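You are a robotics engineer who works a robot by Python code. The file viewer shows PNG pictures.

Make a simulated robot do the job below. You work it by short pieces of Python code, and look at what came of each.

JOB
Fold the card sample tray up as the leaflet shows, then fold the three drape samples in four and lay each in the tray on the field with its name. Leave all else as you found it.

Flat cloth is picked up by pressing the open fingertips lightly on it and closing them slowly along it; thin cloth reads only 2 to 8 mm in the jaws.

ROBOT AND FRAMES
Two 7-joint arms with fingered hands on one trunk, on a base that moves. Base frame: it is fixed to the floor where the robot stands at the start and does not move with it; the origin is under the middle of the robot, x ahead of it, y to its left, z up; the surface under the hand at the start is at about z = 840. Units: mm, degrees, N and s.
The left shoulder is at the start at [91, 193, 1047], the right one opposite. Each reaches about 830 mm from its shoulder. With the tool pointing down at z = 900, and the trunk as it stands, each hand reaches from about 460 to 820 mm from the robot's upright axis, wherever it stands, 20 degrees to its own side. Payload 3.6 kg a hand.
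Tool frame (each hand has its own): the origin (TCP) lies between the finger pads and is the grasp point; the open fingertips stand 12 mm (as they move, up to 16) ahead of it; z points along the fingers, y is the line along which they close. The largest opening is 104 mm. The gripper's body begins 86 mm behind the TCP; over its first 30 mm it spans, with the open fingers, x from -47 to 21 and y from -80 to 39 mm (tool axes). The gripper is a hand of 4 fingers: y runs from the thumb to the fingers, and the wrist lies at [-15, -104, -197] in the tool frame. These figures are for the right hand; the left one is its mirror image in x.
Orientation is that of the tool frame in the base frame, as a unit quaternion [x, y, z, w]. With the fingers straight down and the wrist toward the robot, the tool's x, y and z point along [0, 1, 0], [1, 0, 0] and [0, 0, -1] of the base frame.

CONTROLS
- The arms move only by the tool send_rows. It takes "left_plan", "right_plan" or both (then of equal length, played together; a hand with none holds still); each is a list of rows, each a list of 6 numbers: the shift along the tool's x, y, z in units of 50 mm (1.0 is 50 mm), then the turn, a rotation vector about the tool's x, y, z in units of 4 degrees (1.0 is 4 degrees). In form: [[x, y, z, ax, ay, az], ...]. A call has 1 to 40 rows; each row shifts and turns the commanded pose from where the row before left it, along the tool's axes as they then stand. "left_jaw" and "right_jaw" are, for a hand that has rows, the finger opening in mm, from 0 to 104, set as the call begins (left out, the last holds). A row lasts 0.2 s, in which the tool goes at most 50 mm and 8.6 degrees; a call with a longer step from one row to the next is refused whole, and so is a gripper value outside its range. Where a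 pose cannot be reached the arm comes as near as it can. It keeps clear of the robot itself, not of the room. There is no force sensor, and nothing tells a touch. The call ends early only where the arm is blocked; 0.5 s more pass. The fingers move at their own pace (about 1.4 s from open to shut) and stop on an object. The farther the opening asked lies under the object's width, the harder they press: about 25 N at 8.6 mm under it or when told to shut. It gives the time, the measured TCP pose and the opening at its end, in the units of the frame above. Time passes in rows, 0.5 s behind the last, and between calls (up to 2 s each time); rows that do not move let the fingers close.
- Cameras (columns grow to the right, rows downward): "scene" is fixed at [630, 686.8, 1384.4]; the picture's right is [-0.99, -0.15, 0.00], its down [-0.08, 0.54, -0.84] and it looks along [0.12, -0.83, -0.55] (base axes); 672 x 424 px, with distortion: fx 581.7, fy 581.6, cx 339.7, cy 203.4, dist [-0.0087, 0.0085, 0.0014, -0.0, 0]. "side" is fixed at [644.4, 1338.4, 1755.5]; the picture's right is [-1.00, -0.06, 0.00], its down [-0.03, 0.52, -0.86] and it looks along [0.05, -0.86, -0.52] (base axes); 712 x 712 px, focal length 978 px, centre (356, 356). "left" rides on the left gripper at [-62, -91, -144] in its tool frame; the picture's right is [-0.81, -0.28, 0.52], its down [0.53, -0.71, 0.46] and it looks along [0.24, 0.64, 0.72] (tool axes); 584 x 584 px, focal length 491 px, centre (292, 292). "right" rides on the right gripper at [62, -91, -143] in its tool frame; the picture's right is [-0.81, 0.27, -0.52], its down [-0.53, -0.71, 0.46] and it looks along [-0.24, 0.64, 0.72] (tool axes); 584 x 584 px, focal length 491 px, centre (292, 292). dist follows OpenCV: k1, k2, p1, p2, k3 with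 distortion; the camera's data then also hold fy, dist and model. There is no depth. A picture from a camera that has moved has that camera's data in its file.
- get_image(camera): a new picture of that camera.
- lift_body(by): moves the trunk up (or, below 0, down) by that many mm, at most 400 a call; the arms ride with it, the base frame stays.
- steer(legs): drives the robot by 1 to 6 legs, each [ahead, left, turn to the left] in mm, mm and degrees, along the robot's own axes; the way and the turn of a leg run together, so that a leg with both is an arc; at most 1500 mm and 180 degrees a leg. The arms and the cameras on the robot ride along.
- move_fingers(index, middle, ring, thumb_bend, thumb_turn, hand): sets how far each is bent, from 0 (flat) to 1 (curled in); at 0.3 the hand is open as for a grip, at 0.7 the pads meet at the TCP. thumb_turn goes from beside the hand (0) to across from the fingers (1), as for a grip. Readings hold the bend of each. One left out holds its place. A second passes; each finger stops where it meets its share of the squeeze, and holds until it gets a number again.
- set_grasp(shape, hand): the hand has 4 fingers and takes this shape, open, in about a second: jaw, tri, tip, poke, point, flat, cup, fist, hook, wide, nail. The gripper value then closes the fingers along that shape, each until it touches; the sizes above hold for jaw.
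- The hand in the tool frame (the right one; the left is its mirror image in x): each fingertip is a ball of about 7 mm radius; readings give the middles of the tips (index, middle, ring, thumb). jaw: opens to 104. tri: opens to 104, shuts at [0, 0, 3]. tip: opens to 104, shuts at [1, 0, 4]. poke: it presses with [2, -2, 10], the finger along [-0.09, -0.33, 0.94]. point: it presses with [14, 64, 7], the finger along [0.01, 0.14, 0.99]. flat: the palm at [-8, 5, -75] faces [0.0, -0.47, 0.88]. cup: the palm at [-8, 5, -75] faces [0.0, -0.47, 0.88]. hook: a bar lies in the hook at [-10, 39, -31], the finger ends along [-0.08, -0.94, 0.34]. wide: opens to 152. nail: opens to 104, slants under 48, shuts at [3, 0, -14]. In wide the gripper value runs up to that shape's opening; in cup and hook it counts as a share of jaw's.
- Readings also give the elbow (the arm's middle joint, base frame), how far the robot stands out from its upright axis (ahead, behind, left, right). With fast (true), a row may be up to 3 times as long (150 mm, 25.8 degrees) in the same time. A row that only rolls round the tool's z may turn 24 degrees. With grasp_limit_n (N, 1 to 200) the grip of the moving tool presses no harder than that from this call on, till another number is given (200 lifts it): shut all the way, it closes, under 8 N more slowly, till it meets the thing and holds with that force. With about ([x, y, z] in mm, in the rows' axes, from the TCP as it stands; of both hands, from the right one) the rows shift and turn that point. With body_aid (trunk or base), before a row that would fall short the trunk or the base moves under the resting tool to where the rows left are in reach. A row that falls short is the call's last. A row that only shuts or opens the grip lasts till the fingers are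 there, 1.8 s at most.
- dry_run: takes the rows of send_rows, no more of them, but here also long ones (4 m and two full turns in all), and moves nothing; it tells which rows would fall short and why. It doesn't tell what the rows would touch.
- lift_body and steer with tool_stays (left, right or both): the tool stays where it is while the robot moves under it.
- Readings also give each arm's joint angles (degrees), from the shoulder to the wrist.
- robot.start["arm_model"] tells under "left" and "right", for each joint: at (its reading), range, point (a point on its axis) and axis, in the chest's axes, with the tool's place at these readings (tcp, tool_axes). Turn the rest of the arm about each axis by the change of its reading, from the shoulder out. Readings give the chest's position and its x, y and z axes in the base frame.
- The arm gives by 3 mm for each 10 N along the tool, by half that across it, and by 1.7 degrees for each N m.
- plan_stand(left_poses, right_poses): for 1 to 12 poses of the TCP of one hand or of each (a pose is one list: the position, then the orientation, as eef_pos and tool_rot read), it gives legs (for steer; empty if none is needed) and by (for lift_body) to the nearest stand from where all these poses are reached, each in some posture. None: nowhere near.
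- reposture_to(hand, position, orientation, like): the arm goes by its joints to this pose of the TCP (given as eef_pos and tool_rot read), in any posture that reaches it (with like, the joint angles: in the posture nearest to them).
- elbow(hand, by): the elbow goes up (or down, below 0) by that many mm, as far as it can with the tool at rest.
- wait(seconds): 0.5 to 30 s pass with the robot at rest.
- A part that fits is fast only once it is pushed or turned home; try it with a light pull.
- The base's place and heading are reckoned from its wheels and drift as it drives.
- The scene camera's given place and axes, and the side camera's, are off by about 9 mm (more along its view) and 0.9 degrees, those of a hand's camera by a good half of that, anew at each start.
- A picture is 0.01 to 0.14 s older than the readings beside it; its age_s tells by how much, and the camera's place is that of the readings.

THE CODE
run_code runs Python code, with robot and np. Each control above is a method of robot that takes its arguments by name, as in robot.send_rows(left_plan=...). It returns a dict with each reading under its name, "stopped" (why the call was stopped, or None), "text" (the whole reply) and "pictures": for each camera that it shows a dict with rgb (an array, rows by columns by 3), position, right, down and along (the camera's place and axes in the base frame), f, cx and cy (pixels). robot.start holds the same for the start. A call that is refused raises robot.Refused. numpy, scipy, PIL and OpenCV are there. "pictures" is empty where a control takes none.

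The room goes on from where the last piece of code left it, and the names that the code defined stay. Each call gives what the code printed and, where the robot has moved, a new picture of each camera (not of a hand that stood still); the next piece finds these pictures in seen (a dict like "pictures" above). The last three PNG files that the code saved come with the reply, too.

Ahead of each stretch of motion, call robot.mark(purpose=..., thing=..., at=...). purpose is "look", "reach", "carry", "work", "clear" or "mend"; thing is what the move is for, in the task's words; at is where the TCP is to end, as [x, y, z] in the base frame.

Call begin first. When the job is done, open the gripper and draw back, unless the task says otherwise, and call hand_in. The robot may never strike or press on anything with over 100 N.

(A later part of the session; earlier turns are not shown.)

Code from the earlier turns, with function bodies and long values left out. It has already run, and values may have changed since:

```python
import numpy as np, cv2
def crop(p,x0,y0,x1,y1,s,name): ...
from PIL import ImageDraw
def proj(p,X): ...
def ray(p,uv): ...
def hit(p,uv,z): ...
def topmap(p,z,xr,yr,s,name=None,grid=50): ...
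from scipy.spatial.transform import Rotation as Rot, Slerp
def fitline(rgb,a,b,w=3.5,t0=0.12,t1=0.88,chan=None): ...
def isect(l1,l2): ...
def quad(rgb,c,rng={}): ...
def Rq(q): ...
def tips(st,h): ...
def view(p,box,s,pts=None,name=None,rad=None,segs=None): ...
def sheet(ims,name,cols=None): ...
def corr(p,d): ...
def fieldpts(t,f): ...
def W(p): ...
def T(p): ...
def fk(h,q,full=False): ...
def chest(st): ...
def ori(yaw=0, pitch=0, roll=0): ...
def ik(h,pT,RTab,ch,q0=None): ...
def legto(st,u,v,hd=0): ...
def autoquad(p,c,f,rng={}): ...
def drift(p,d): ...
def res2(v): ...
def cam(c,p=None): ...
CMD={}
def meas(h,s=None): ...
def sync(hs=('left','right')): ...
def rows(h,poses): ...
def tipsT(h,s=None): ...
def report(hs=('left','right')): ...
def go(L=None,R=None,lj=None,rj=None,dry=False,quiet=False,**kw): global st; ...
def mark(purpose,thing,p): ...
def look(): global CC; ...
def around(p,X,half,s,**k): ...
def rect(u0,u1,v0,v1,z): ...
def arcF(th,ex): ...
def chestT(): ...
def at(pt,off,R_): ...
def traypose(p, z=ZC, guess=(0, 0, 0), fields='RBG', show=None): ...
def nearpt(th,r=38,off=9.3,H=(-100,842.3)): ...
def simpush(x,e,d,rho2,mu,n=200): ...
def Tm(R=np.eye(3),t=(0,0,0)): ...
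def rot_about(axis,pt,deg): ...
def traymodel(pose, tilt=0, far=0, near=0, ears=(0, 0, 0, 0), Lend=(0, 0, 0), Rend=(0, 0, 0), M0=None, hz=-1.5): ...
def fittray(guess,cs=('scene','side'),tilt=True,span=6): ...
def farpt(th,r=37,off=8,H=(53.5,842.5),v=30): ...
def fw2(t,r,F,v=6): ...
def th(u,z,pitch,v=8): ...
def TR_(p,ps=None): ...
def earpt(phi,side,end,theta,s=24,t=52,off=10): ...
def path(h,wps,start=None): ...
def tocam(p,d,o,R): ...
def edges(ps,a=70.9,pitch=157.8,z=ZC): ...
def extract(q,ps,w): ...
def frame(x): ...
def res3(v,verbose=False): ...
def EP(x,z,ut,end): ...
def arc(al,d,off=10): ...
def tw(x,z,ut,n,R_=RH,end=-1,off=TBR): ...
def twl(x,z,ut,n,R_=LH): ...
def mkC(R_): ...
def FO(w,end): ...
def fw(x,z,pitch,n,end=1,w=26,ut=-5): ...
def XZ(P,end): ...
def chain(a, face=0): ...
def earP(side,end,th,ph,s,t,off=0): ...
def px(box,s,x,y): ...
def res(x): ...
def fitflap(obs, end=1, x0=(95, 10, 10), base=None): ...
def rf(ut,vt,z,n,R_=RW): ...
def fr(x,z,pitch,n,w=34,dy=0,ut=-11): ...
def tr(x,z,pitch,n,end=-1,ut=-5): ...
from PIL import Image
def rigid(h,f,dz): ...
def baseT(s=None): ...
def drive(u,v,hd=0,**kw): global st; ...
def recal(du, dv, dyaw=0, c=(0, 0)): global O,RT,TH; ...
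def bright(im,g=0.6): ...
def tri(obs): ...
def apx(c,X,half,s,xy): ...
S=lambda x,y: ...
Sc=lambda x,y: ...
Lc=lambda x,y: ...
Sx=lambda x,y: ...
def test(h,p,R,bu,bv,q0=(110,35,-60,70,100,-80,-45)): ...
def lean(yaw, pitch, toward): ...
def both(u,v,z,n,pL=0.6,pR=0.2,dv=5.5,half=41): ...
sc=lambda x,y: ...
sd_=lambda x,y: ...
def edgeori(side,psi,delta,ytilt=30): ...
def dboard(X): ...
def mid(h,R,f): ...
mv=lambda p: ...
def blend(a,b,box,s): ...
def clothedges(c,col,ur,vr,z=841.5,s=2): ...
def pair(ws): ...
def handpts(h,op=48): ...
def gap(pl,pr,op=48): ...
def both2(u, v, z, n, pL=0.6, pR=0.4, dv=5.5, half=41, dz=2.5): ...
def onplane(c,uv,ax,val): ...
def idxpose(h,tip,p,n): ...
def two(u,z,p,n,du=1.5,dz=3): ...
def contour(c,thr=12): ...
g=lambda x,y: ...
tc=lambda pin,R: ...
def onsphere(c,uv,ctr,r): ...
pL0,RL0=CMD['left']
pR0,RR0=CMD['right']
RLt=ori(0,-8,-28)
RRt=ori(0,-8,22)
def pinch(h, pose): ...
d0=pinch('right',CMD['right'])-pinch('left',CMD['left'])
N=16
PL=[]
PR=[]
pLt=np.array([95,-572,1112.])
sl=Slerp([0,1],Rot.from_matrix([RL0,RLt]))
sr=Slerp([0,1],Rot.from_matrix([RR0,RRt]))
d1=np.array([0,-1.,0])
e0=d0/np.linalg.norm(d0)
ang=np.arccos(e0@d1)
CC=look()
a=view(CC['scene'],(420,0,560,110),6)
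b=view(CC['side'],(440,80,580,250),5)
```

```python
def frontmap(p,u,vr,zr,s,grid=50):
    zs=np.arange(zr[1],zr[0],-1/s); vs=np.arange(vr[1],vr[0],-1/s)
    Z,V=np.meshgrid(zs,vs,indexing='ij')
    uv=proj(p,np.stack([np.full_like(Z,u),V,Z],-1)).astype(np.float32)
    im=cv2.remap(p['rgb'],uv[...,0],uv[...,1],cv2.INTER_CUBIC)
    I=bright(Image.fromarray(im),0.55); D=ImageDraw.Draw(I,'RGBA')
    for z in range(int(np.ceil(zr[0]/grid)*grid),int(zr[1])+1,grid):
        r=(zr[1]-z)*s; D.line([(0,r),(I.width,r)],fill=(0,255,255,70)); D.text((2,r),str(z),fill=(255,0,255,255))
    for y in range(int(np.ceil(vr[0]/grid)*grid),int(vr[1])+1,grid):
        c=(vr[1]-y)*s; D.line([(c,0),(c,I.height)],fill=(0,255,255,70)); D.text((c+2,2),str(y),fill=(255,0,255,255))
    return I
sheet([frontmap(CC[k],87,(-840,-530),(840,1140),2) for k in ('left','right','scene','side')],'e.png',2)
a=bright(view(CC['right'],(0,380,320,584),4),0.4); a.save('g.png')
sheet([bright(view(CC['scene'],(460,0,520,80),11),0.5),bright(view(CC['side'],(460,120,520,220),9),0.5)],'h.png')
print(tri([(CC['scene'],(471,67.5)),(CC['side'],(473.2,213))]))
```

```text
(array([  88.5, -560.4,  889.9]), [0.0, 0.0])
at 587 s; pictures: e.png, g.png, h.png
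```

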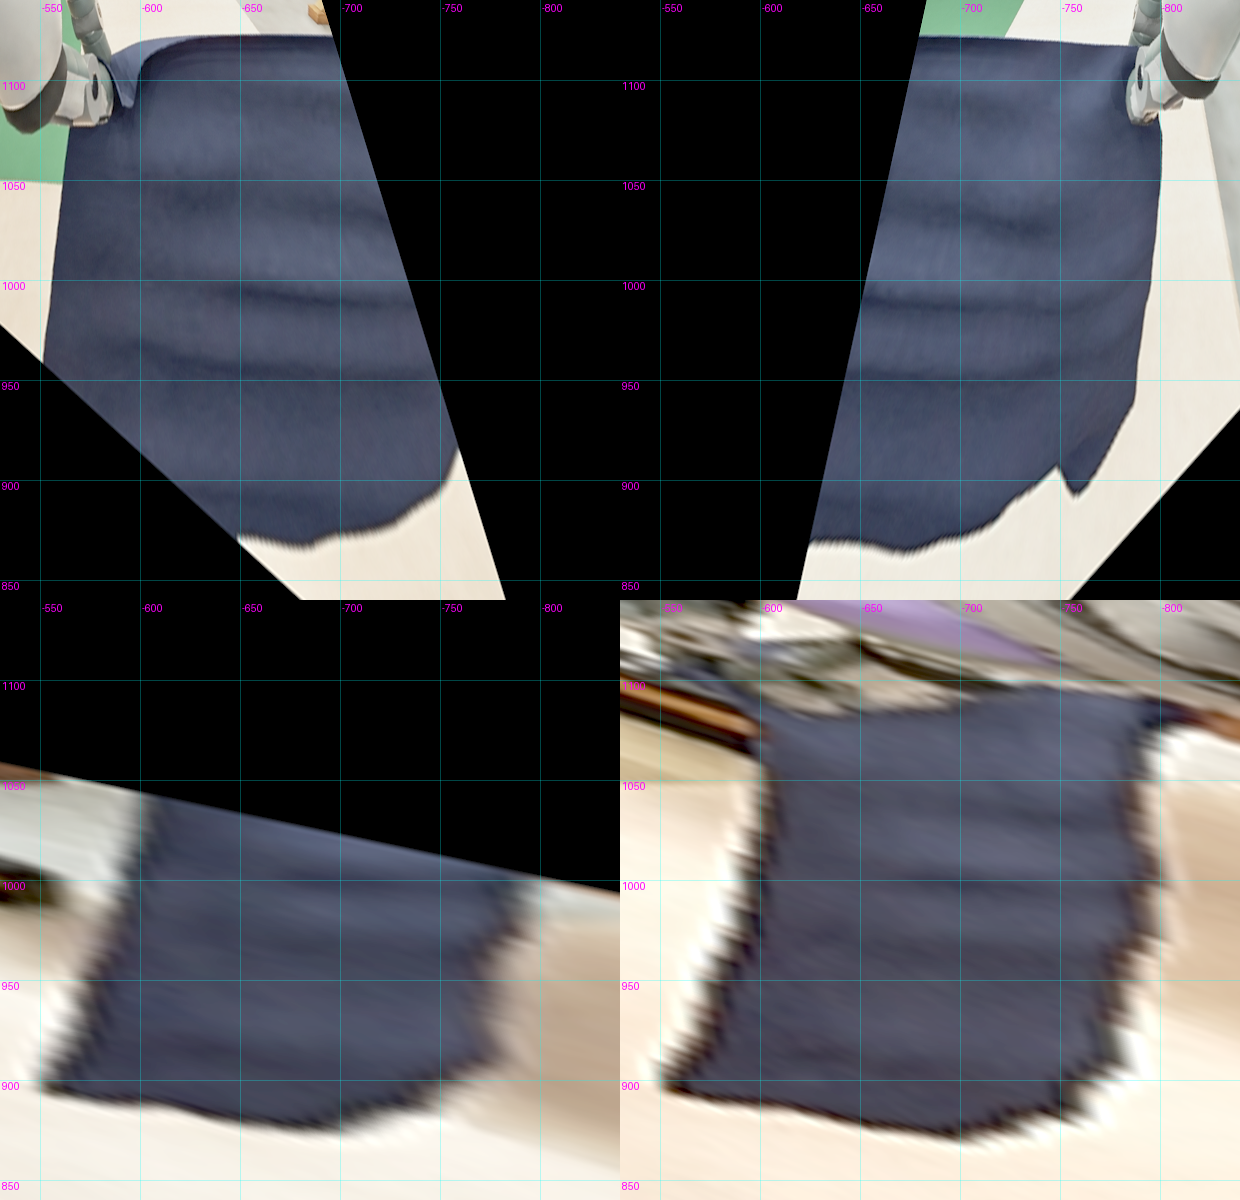

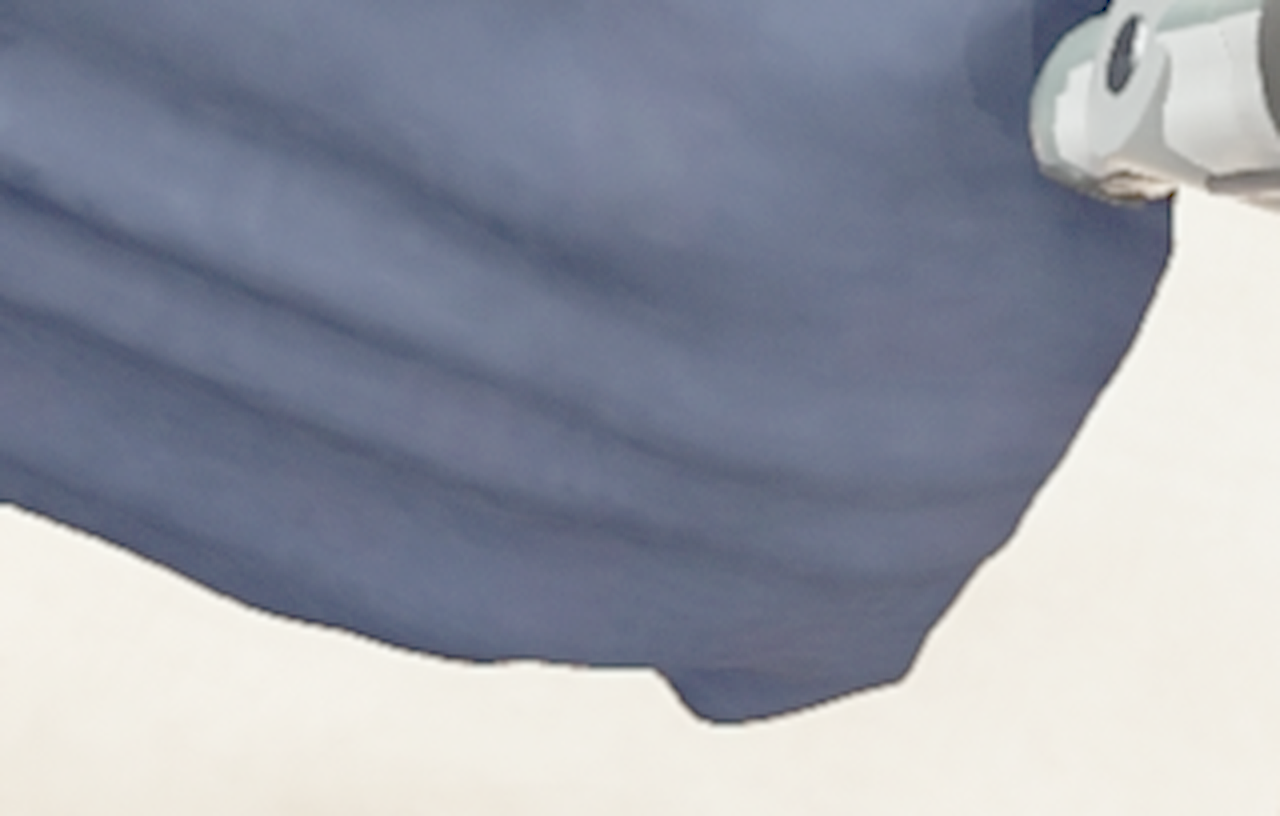

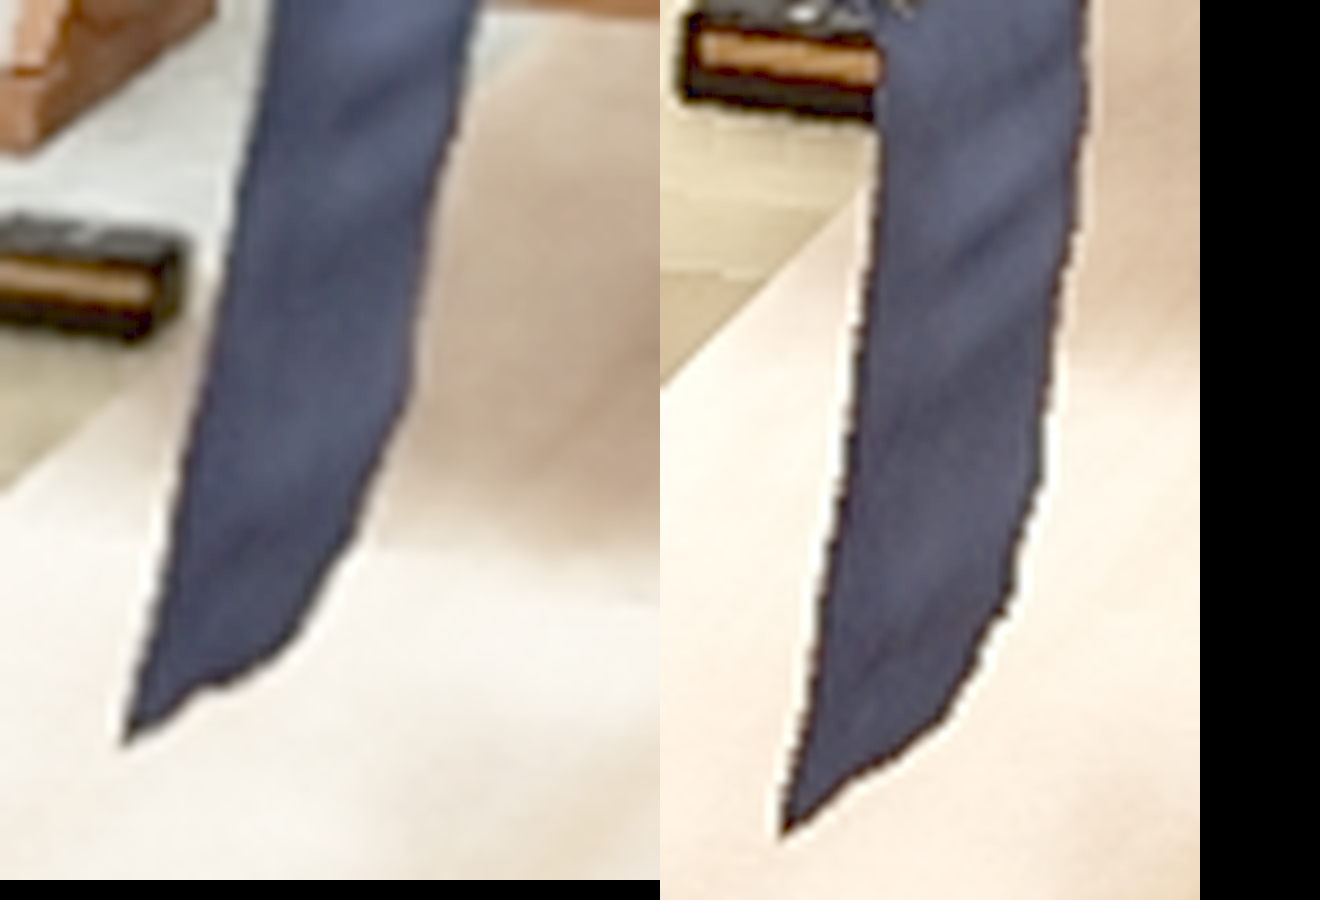

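```python
def cmdfor(h,pt,R): return np.array(pt,float)-pinch(h,(np.zeros(3),R))
vLp,vRp=-580.,-796.
def hold2(u,z,p,n,rl=-30,rr=22,dzL=-13,duL=0):
    RL=ori(0,p,rl);RR=ori(0,p,rr)
    return (cmdfor('left',(u+duL,vLp,z+dzL),RL),RL,n),(cmdfor('right',(u,vRp,z),RR),RR,n)
L,R=pair([hold2(150,1092,-8,4),hold2(168,1080,-8,2),hold2(150,1062,-8,3),hold2(113,1030,-8,3),hold2(78,995,-8,3),hold2(45,962,-8,4)])
r=go(L=L,R=R,dry=True)
if 'every row' in r['text']:
    mark('mend','blue sample',R[-1][0])
    go(L=L,R=R)
    CC=look()
    a=bright(view(CC['scene'],(420,0,560,110),6),0.6); b=bright(view(CC['side'],(430,130,570,260),6),0.6)
    sheet([a,b],'e.png')
    sheet([bright(Image.fromarray(CC['left']['rgb']),0.6),bright(Image.fromarray(CC['right']['rgb']),0.6)],'g.png')
```

```text
left rows 19 max step [19.5  0.5]
right rows 19 max step [18.4  0. ]
every row is in reach
left fingertips at the last pose, as now bent (base frame): [[471.0, -744.0, 951.0], [473.0, -704.0, 995.0], [477.0, -686.0, 993.0], [461.0, -738.0, 948.0]]
right fingertips at the last pose, as now bent (base frame): [[400.0, -945.0, 962.0], [376.0, -970.0, 1012.0], [367.0, -987.0, 1012.0], [385.0, -942.0, 958.0]]
t 591.2 stopped None
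left pos [  47.8 -576.3  953.5] err [-4.8 -1.7 -1.1] rot err [ 0.  -0.6 -0.1] open 0.1 q [103.5, 46.1, -51.7, 104.0, 61.6, -64.0, 58.7]
   tips [[49.9, -579.0, 952.4], [38.4, -541.7, 995.7], [35.1, -523.6, 994.2], [38.2, -578.9, 949.8]] tool [[-1.6, 1.9, 2.5], [8.4, -3.1, -54.7], [24.6, -6.6, -62.9], [-1.1, -10.1, 3.2]]
right pos [  48.8 -796.9  963.5] err [-0.9  2.9  0.1] rot err [ 0.4 -0.1  0.6] open 0.1 q [124.1, 49.8, -75.2, 103.1, 66.9, -60.6, 62.9]
   tips [[53.0, -793.8, 961.3], [39.0, -825.2, 1010.3], [36.5, -843.5, 1011.4], [38.9, -796.2, 957.1]] tool [[1.8, 3.9, 3.7], [-7.9, -3.3, -54.9], [-24.2, -5.8, -63.2], [-1.2, -10.7, 4.9]]
>> left joints allow a turn about the tool's z of: [120.0, -140.0]
>> right joints allow a turn about the tool's z of: [130.0, -120.0]
at 594 s; pictures: scene, right, left, side, e.png, g.png
```

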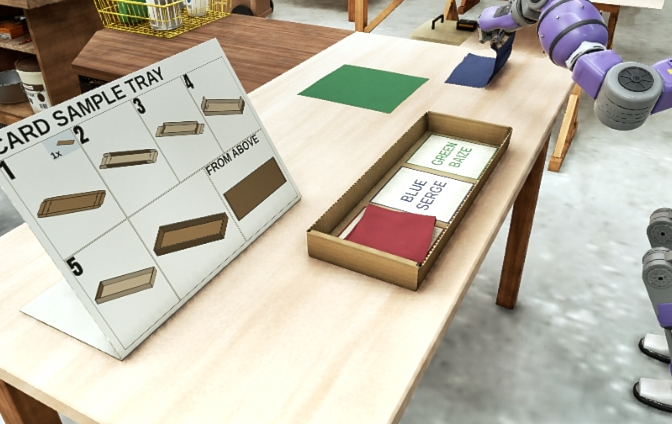

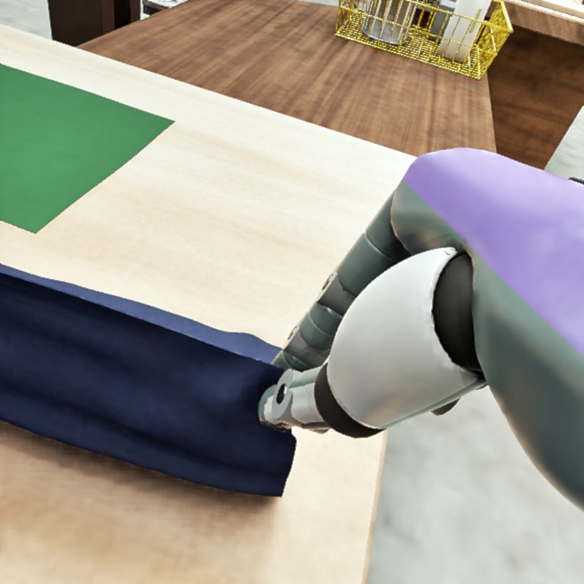

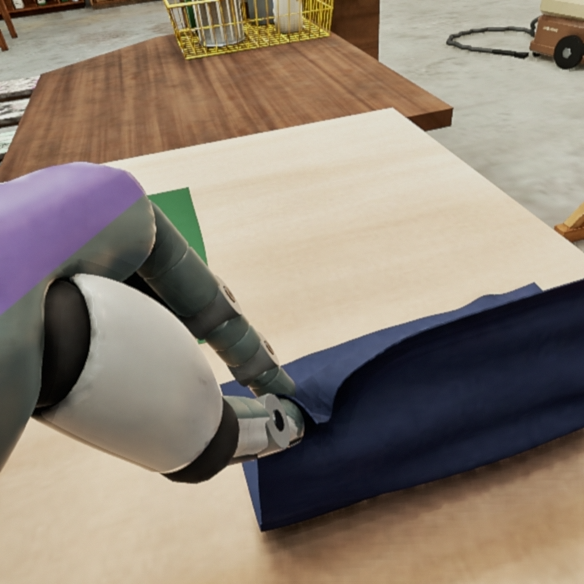

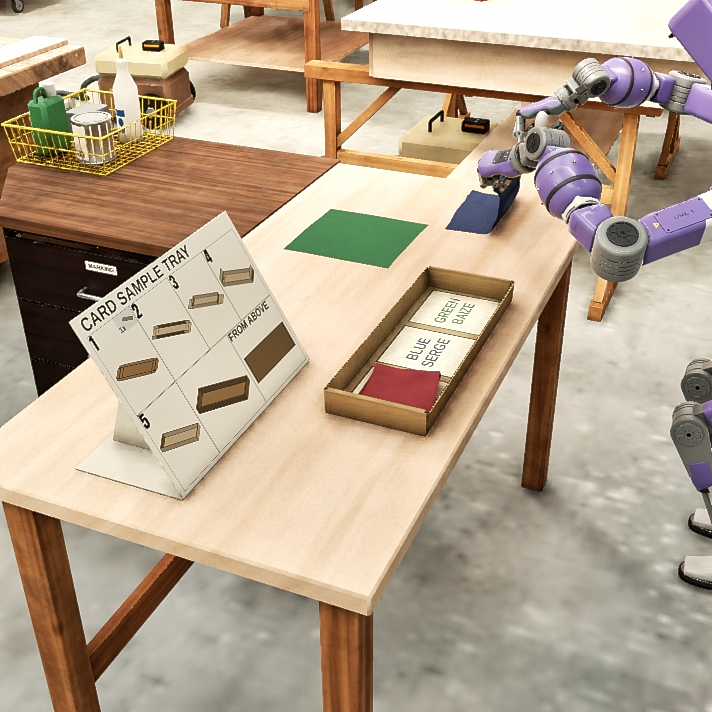

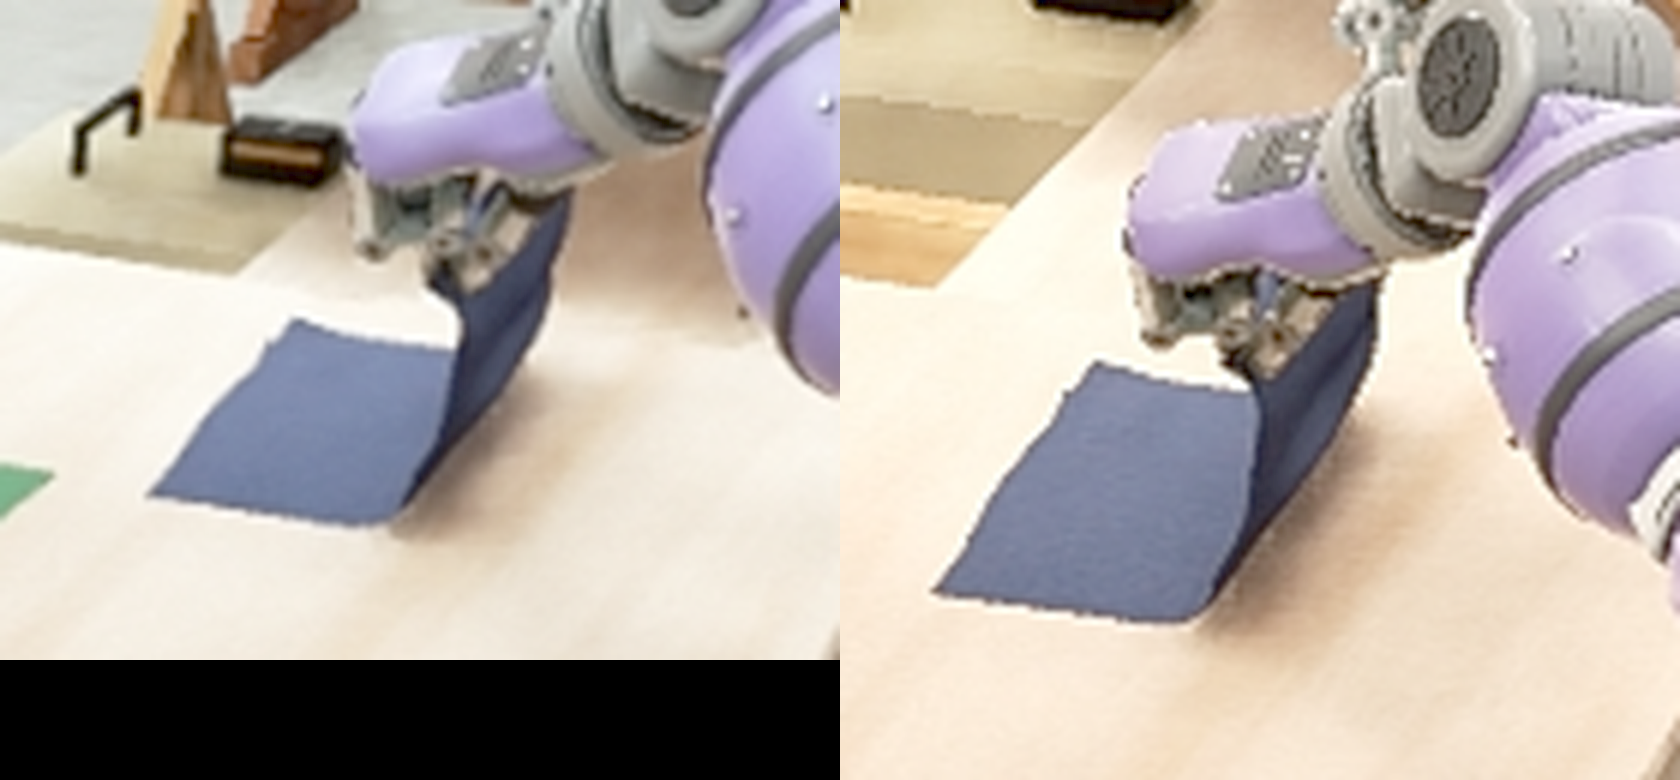

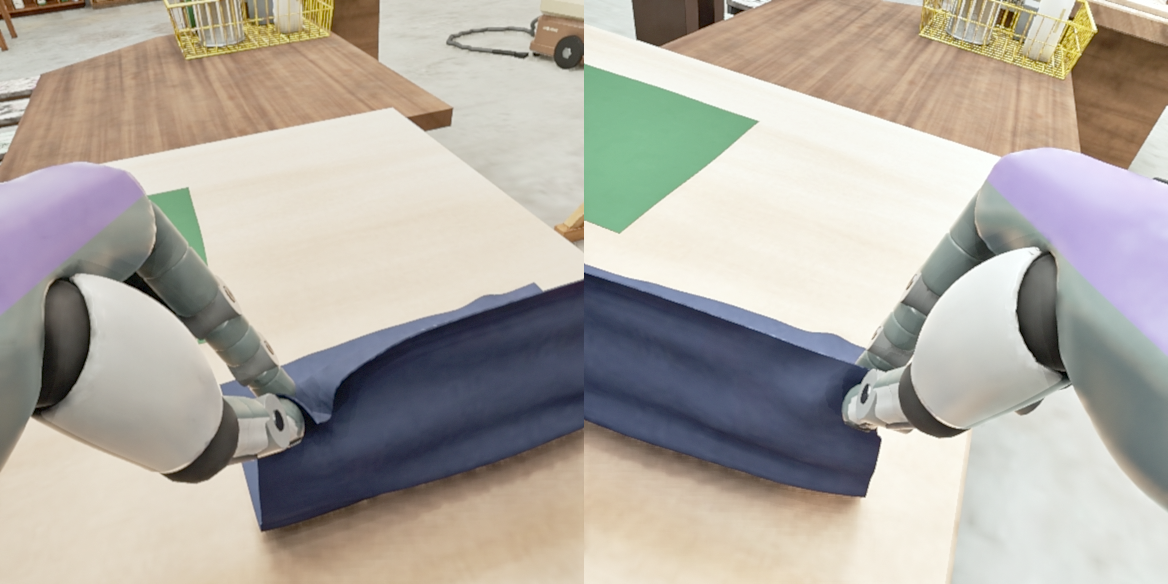

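```python
ims=[bright(topmap(CC[k],841.5,(-20,220),(-850,-520),2.4),0.55) for k in ('left','right','scene','side')]
sheet(ims,'e.png',2)
print('far left',onplane(CC['scene'],(420+148/6-0.5,494/6-0.5),2,841.5),onplane(CC['side'],(430+(935-840)/6-0.5,130+592/6-0.5),2,841.5))
print('far right',onplane(CC['scene'],(420+295/6-0.5,319/6-0.5),2,841.5),onplane(CC['side'],(430+(1097-840)/6-0.5,130+361/6-0.5),2,841.5),onplane(CC['left'],(535,283),2,841.5))
print('bend left',tri([(CC['left'],(262,530)),(CC['scene'],(420+400/6-.5,512/6-.5)),(CC['side'],(430+(1205-840)/6-.5,130+608/6-.5))]))
sheet([bright(view(CC['left'],(200,330,400,550),4),0.45),bright(view(CC['right'],(180,300,380,520),4),0.45)],'g.png')
```

```text
Traceback (most recent call last):
  File "code260", line 3, in <module>
    print('far left',onplane(CC['scene'],(420+148/6-0.5,494/6-0.5),2,841.5),onplane(CC['side'],(430+(935-840)/6-0.5,130+592/6-0.5),2,841.5))
                     ~~~~~~~^^^^^^^^^^^^^^^^^^^^^^^^^^^^^^^^^^^^^^^^^^^^^^^
  File "code216", line 2, in onplane
    p=CC[c]; d=ray(p,np.array(uv,float)); t=(val-p['position'][ax])/d[ax]; return (p['position']+t*d).round(1)
      ~~^^^
TypeError: unhashable type: 'dict'
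at 594 s; pictures: e.png
```

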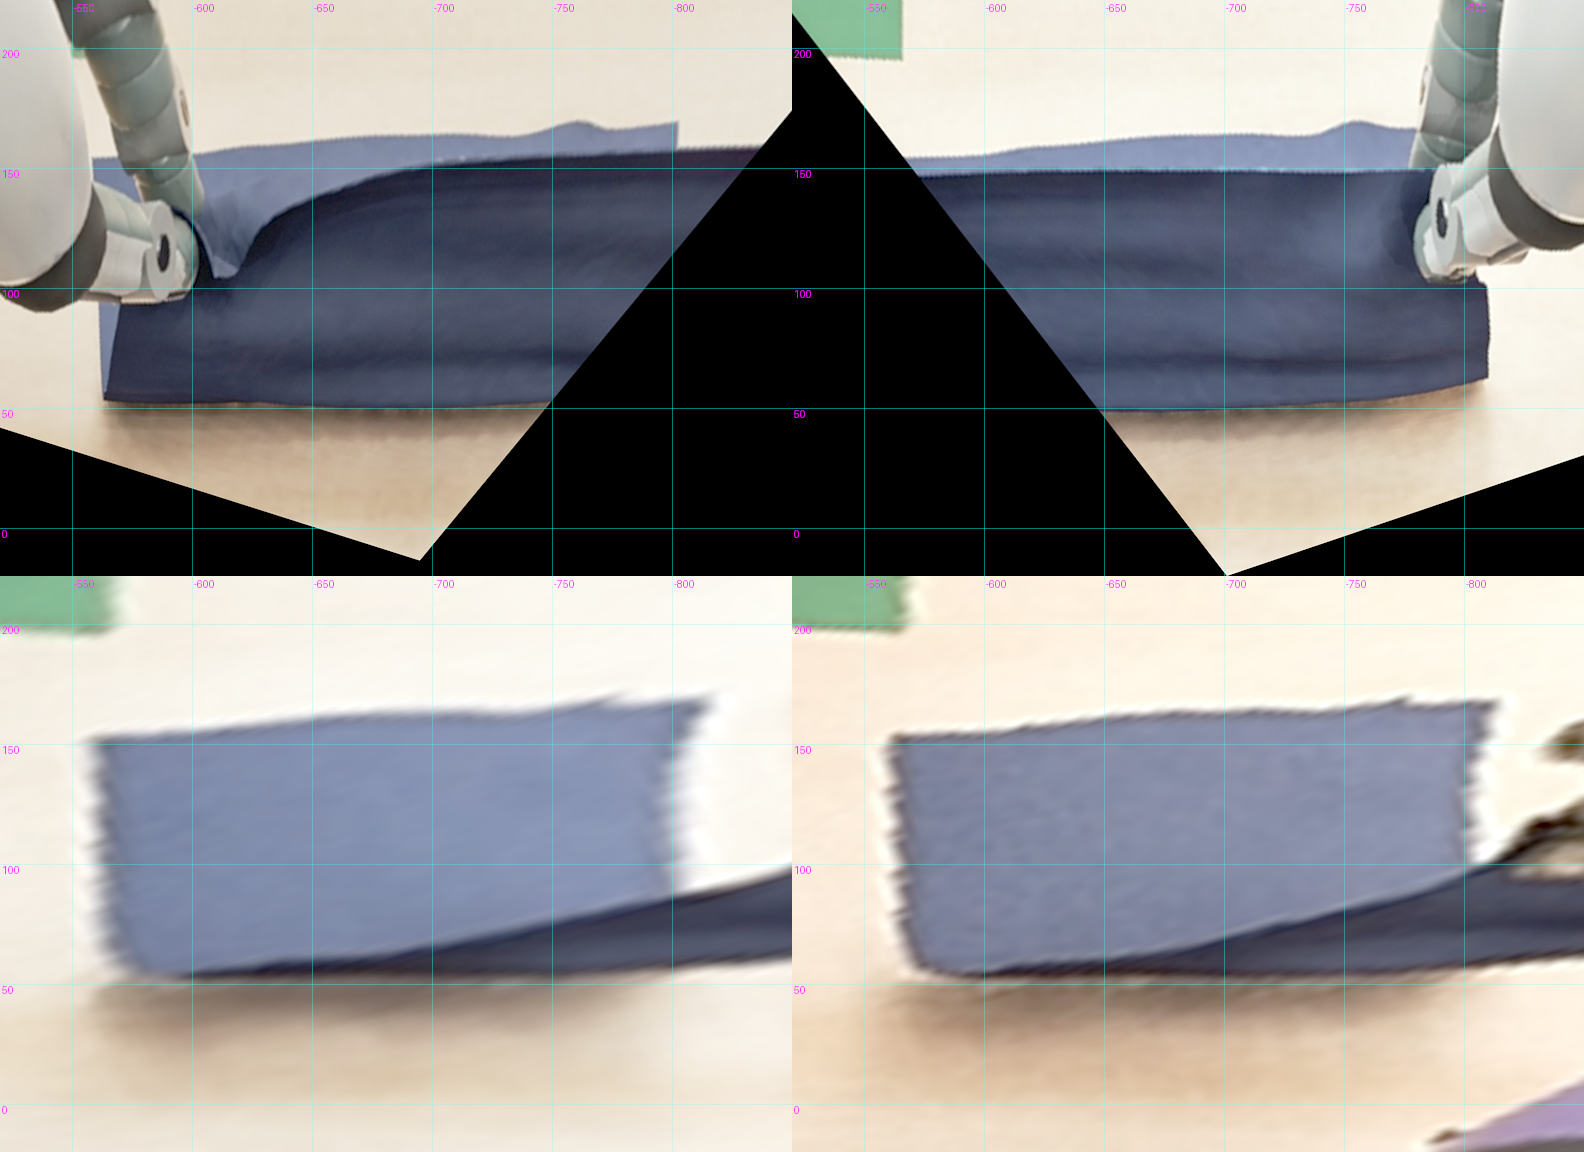

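```python
print('bend left',tri([(CC['left'],(262,530)),(CC['scene'],(420+400/6-.5,512/6-.5)),(CC['side'],(430+(1205-840)/6-.5,130+608/6-.5))]))
sheet([bright(view(CC['left'],(200,330,400,550),4),0.45),bright(view(CC['right'],(180,300,380,520),4),0.45)],'g.png')
sheet([bright(view(CC['scene'],(465,35,520,95),14),0.5),bright(view(CC['side'],(470,180,525,240),14),0.5)],'e.png')
```

```text
bend left (array([  47.6, -564. ,  852. ]), [2.7, 0.5, 0.1])
at 594 s; pictures: g.png, e.png
```

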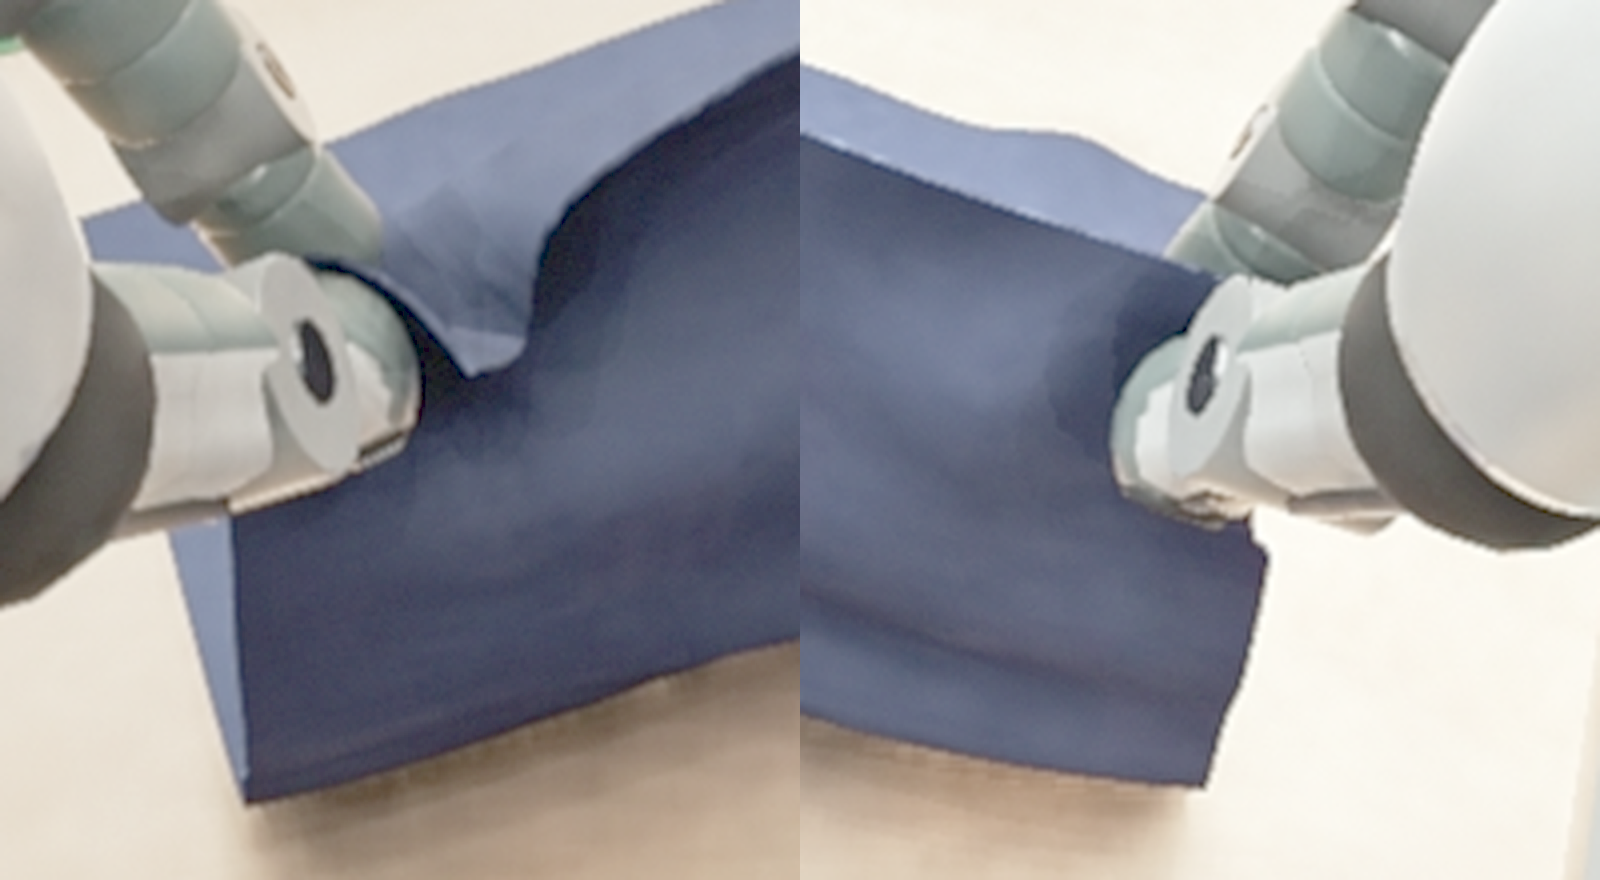

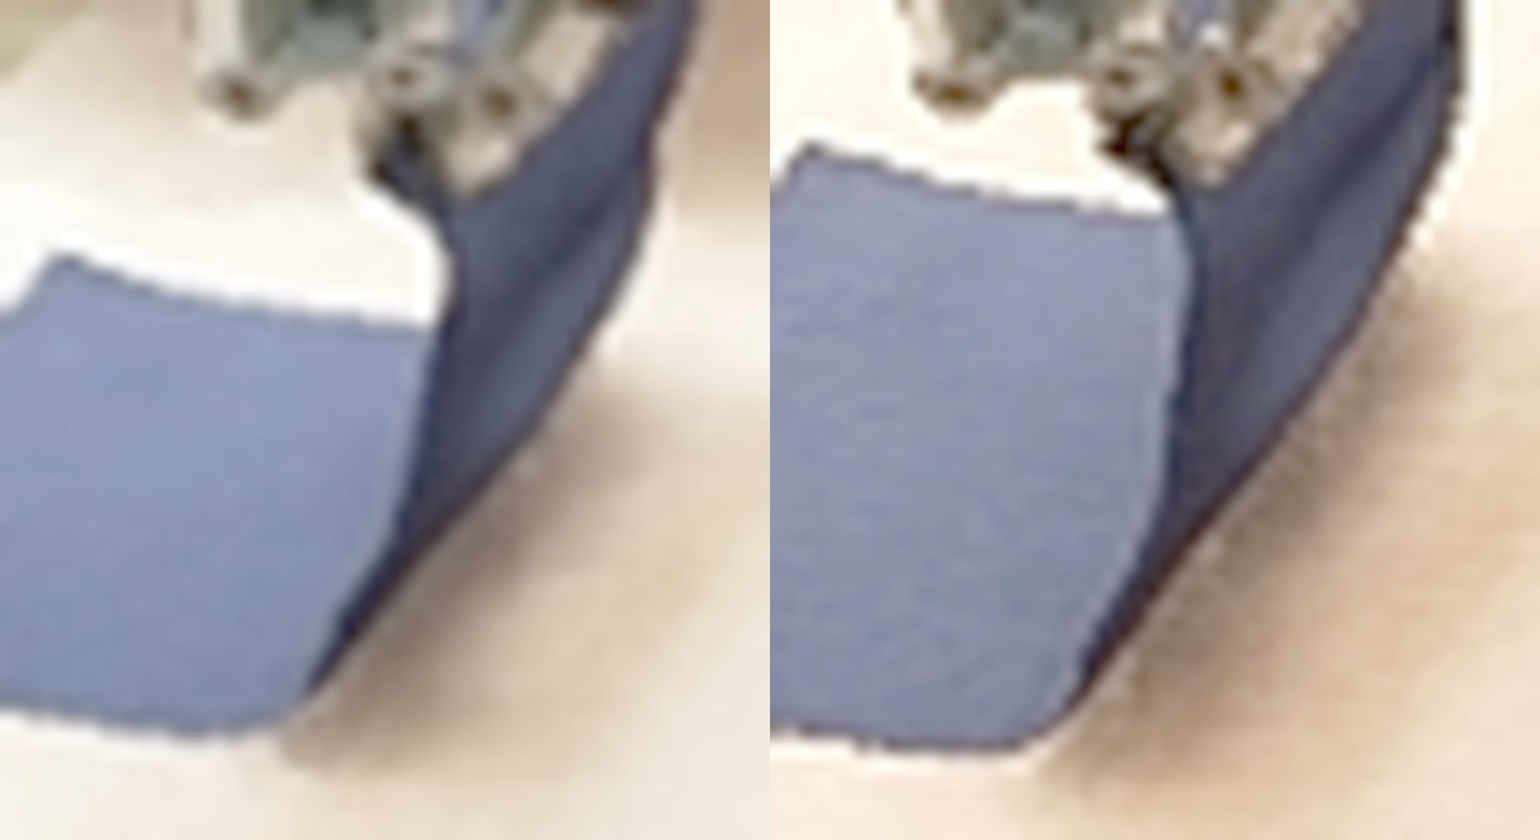

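```python
def low(h,pose,op):
    A=handpts(h,op); a=pose[0]+A[:,:3]@pose[1].T; k=np.argmin(a[:,2]-A[:,3]); return round(float(a[k,2]-A[k,3]),1),A[k].round(0)
def hold3(uL,zL,uR,zR,p,n,rl=-30,rr=22,vl=-578,vr=-794,yaw=0):
    RL=ori(yaw,p,rl);RR=ori(yaw,p,rr)
    return (cmdfor('left',(uL,vl,zL),RL),RL,n),(cmdfor('right',(uR,vr,zR),RR),RR,n)
ws=[hold3(58,932,71,942,-2,3,-28,21),hold3(80,914,99,922,6,3,-26,19,-577,-793),hold3(101,896,125,901,13,3,-24,17,-576,-792),hold3(117,881,145,883,19,3,-22,15,-575,-791),hold3(126,871,155,871,23,3,-20,14,-574,-790)]
L,R=pair(ws)
r=go(L=L,R=R,dry=True)
for op in (0,30,50): print(op,low('left',L[-1][:2],op),low('right',R[-1][:2],op))
print(robot.start['arm_model']['left'] if False else [ (j.get('range')) for j in robot.start['arm_model']['left']['joints']] if 'joints' in robot.start['arm_model']['left'] else robot.start['arm_model']['left'].keys())
```

```text
left rows 15 max step [10.   2.7]
right rows 15 max step [12.2  2.7]
right hand would fall short: row 13, 14, 15 (row 13: the arm is stretched; short by 6.0 mm and 1.0 degrees; no clear posture reaches the last pose from here; it does with the base 100.0 mm ahead and 0.0 to the left; it does with the tool turned by [10.0, -25.0, -13.0] degrees about the base axes; with body_aid the robot looks for a place from which the rows are in reach)
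left fingertips at the last pose, as now bent (base frame): [[550.0, -767.0, 871.0], [574.0, -745.0, 920.0], [578.0, -726.0, 922.0], [540.0, -761.0, 875.0]]
right fingertips at the last pose, as now bent (base frame): [[505.0, -975.0, 867.0], [511.0, -1003.0, 920.0], [504.0, -1020.0, 925.0], [490.0, -973.0, 871.0]]
0 (859.9, array([-0.,  7.,  4.,  9.])) (855.3, array([0., 7., 4., 9.]))
30 (854.0, array([-0., 22.,  4.,  9.])) (849.4, array([ 0., 22.,  4.,  9.]))
50 (850.1, array([-0., 32.,  4.,  9.])) (845.5, array([ 0., 32.,  4.,  9.]))
dict_keys(['at', 'range', 'point', 'axis', 'slides', 'tcp', 'tool_axes'])
at 598 s; pictures: scene, side
```

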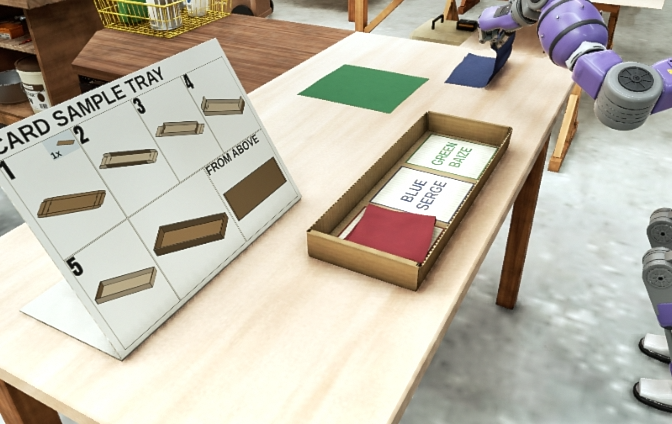

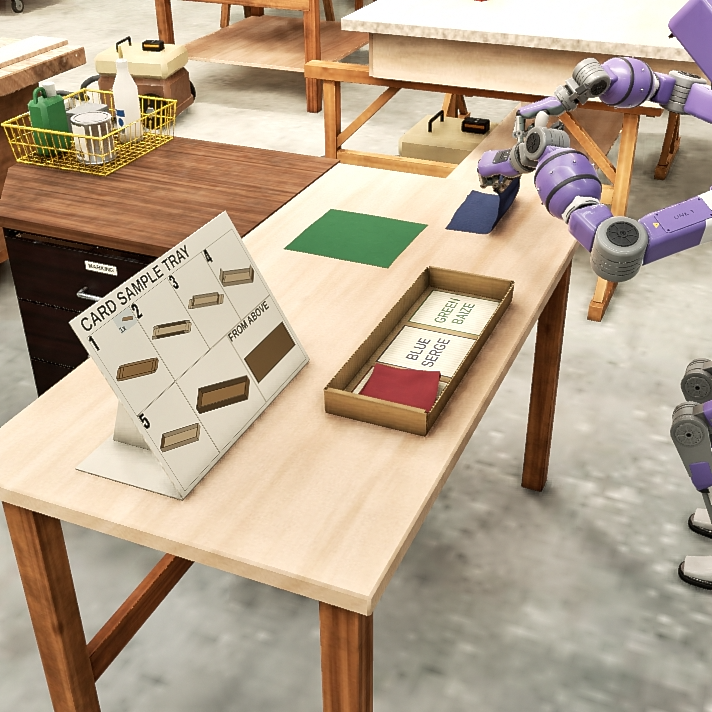

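```python
mark('mend','blue sample',CMD['right'][0])
drive(-491.5,-680,0,tool_stays='both')
CC=look()
ims=[bright(topmap(CC[k],841.5,(-20,260),(-880,-500),2.0),0.55) for k in ('left','right','scene','side')]
sheet(ims,'e.png',2)
```

```text
leg [90.1  0.2  0.1]
(array([-487.47619865, -681.77999283]), np.float64(0.26419277640818706))
t 601.9 stopped None
left pos [  48.4 -576.5  953.6] err [-4.8 -1.7 -1.1] rot err [ 0.  -0.6 -0.1] open 0.1 q [100.7, 56.4, -50.0, 125.6, 60.5, -67.7, 72.0]
   tips [[50.5, -579.2, 952.5], [39.0, -541.9, 995.8], [35.7, -523.7, 994.3], [38.8, -579.1, 949.9]] tool [[-1.6, 1.9, 2.5], [8.4, -3.1, -54.7], [24.6, -6.6, -62.9], [-1.1, -10.1, 3.2]]
right pos [  48.6 -796.8  964. ] err [-0.9  2.9  0.1] rot err [ 0.4 -0.1  0.6] open 0.1 q [125.1, 60.3, -73.9, 124.7, 65.4, -65.8, 74.6]
   tips [[52.8, -793.7, 961.8], [39.1, -825.1, 1010.9], [36.6, -843.3, 1012.0], [38.7, -796.2, 957.6]] tool [[1.8, 3.9, 3.7], [-7.9, -3.3, -54.9], [-24.2, -5.8, -63.2], [-1.2, -10.7, 4.9]]
at 605 s; pictures: scene, side, e.png
```

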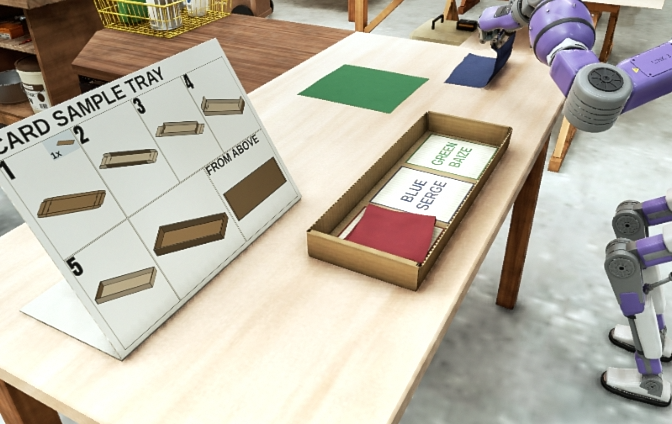

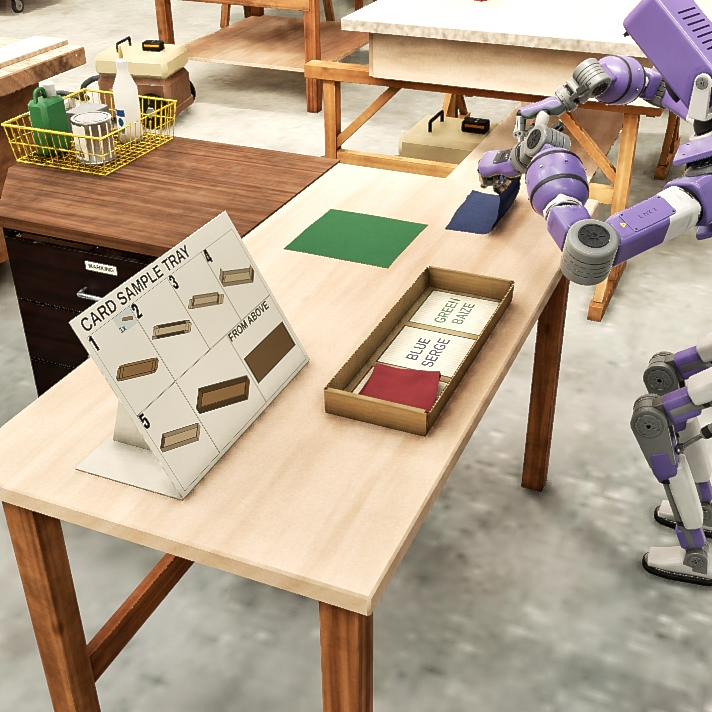

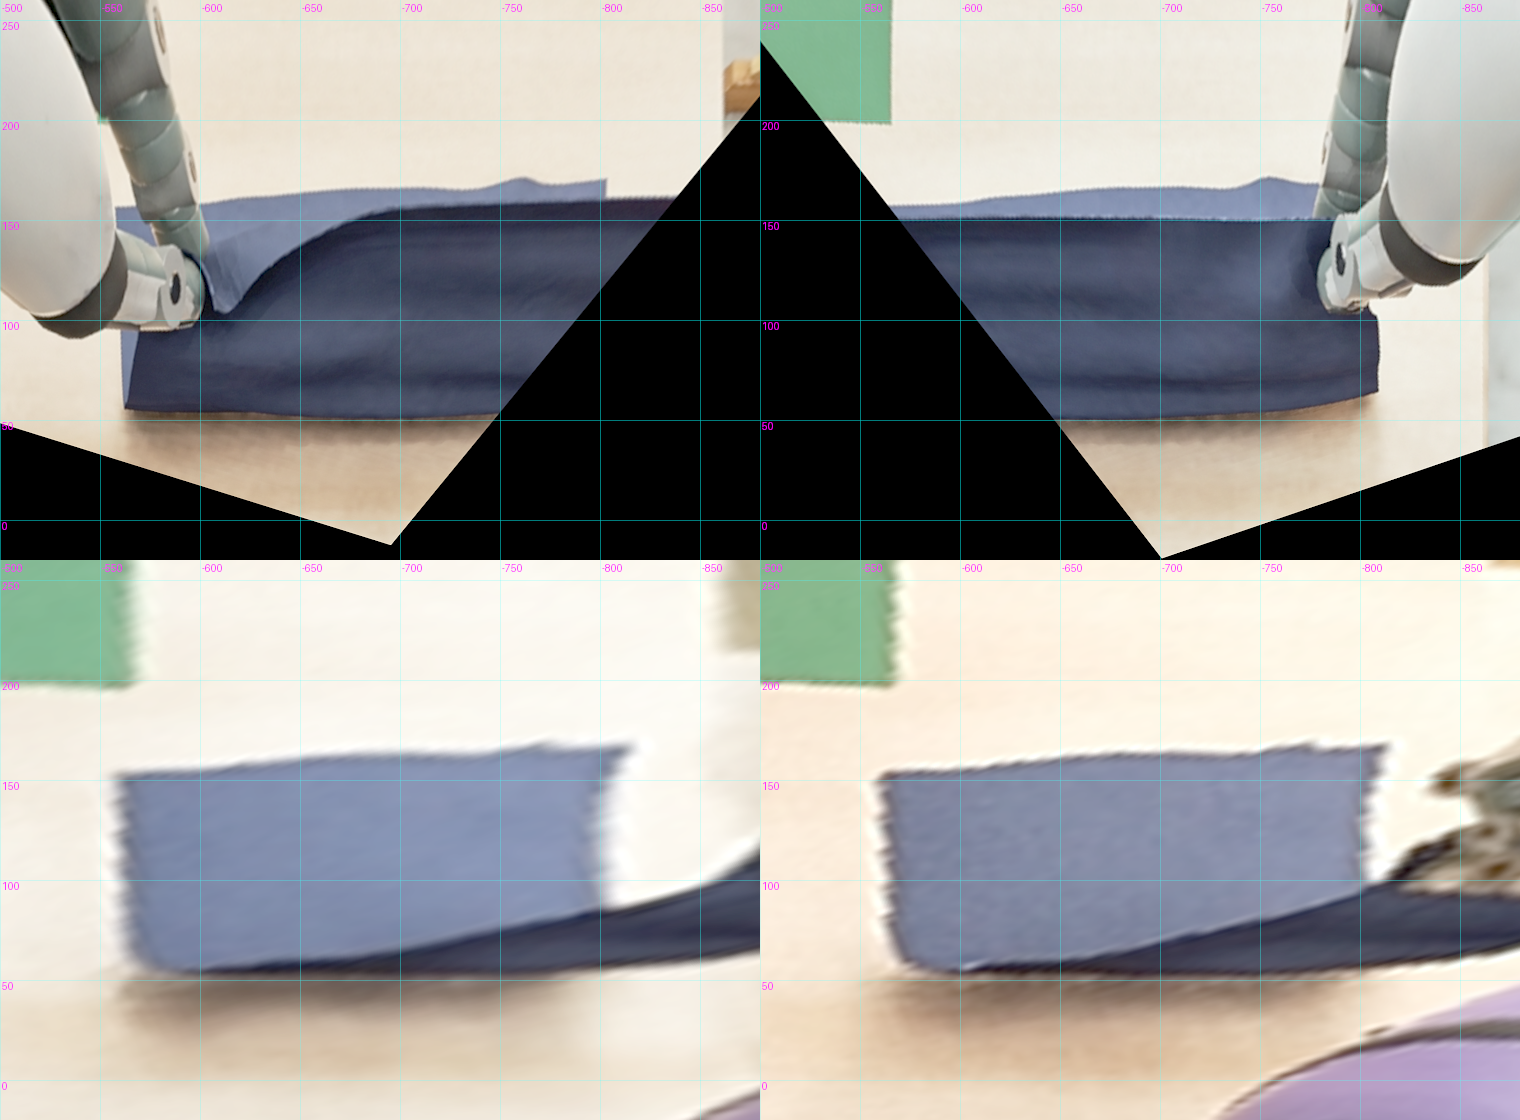

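```python
ws=[hold3(60,932,73,942,-2,3,-28,21),hold3(82,914,101,922,6,3,-26,19,-577,-793),hold3(103,896,127,901,13,3,-24,17,-576,-792),hold3(119,881,147,883,19,3,-22,15,-575,-791),hold3(128,871,157,871,23,3,-20,14,-574,-790)]
L,R=pair(ws)
r=go(L=L,R=R,dry=True)
def shots(box1=(430,20,530,100),box2=(435,160,535,245),g=0.55):
    global CC
    CC=look()
    sheet([bright(view(CC['scene'],box1,8),g),bright(view(CC['side'],box2,8),g)],'e.png')
    sheet([bright(Image.fromarray(CC[k]['rgb']).resize((876,876),Image.LANCZOS),g) for k in('left','right')],'g.png')
if 'every row' in r['text']:
    mark('work','blue sample',R[-1][0])
    go(L=L[:3],R=R[:3])
    shots()
```

```text
left rows 15 max step [10.   2.7]
right rows 15 max step [12.8  2.7]
every row is in reach
left fingertips at the last pose, as now bent (base frame): [[551.0, -767.0, 871.0], [575.0, -744.0, 920.0], [579.0, -726.0, 923.0], [541.0, -761.0, 875.0]]
right fingertips at the last pose, as now bent (base frame): [[508.0, -975.0, 867.0], [514.0, -1003.0, 920.0], [506.0, -1020.0, 924.0], [493.0, -973.0, 871.0]]
t 611.0 stopped None
left pos [ 108.6 -573.3  898.9] err [-2.9 -2.4 -1.7] rot err [ 0.1 -0.9 -0.2] open 0.1 q [107.8, 41.3, -56.3, 95.8, 71.9, -80.2, 57.4]
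   tips [[110.1, -575.8, 896.9], [115.4, -543.5, 945.1], [112.3, -525.3, 946.8], [98.2, -575.6, 898.6]] tool [[-1.6, 1.9, 2.5], [8.4, -3.1, -54.7], [24.6, -6.6, -62.9], [-1.1, -10.1, 3.2]]
right pos [ 131.7 -791.5  901.7] err [-1.   4.1  0.5] rot err [ 0.2 -0.   0.3] open 0.1 q [125.2, 40.2, -79.2, 87.3, 80.8, -73.3, 54.8]
   tips [[134.9, -788.7, 897.9], [140.0, -815.2, 951.3], [138.3, -833.3, 954.9], [120.2, -791.3, 899.2]] tool [[1.8, 3.9, 3.7], [-7.9, -3.3, -54.9], [-24.2, -5.8, -63.2], [-1.2, -10.7, 4.9]]
>> left joints allow a turn about the tool's z of: [110.0, -110.0]
>> right joints allow a turn about the tool's z of: [100.0, -90.0]
at 612 s; pictures: scene, right, left, side, e.png, g.png
```

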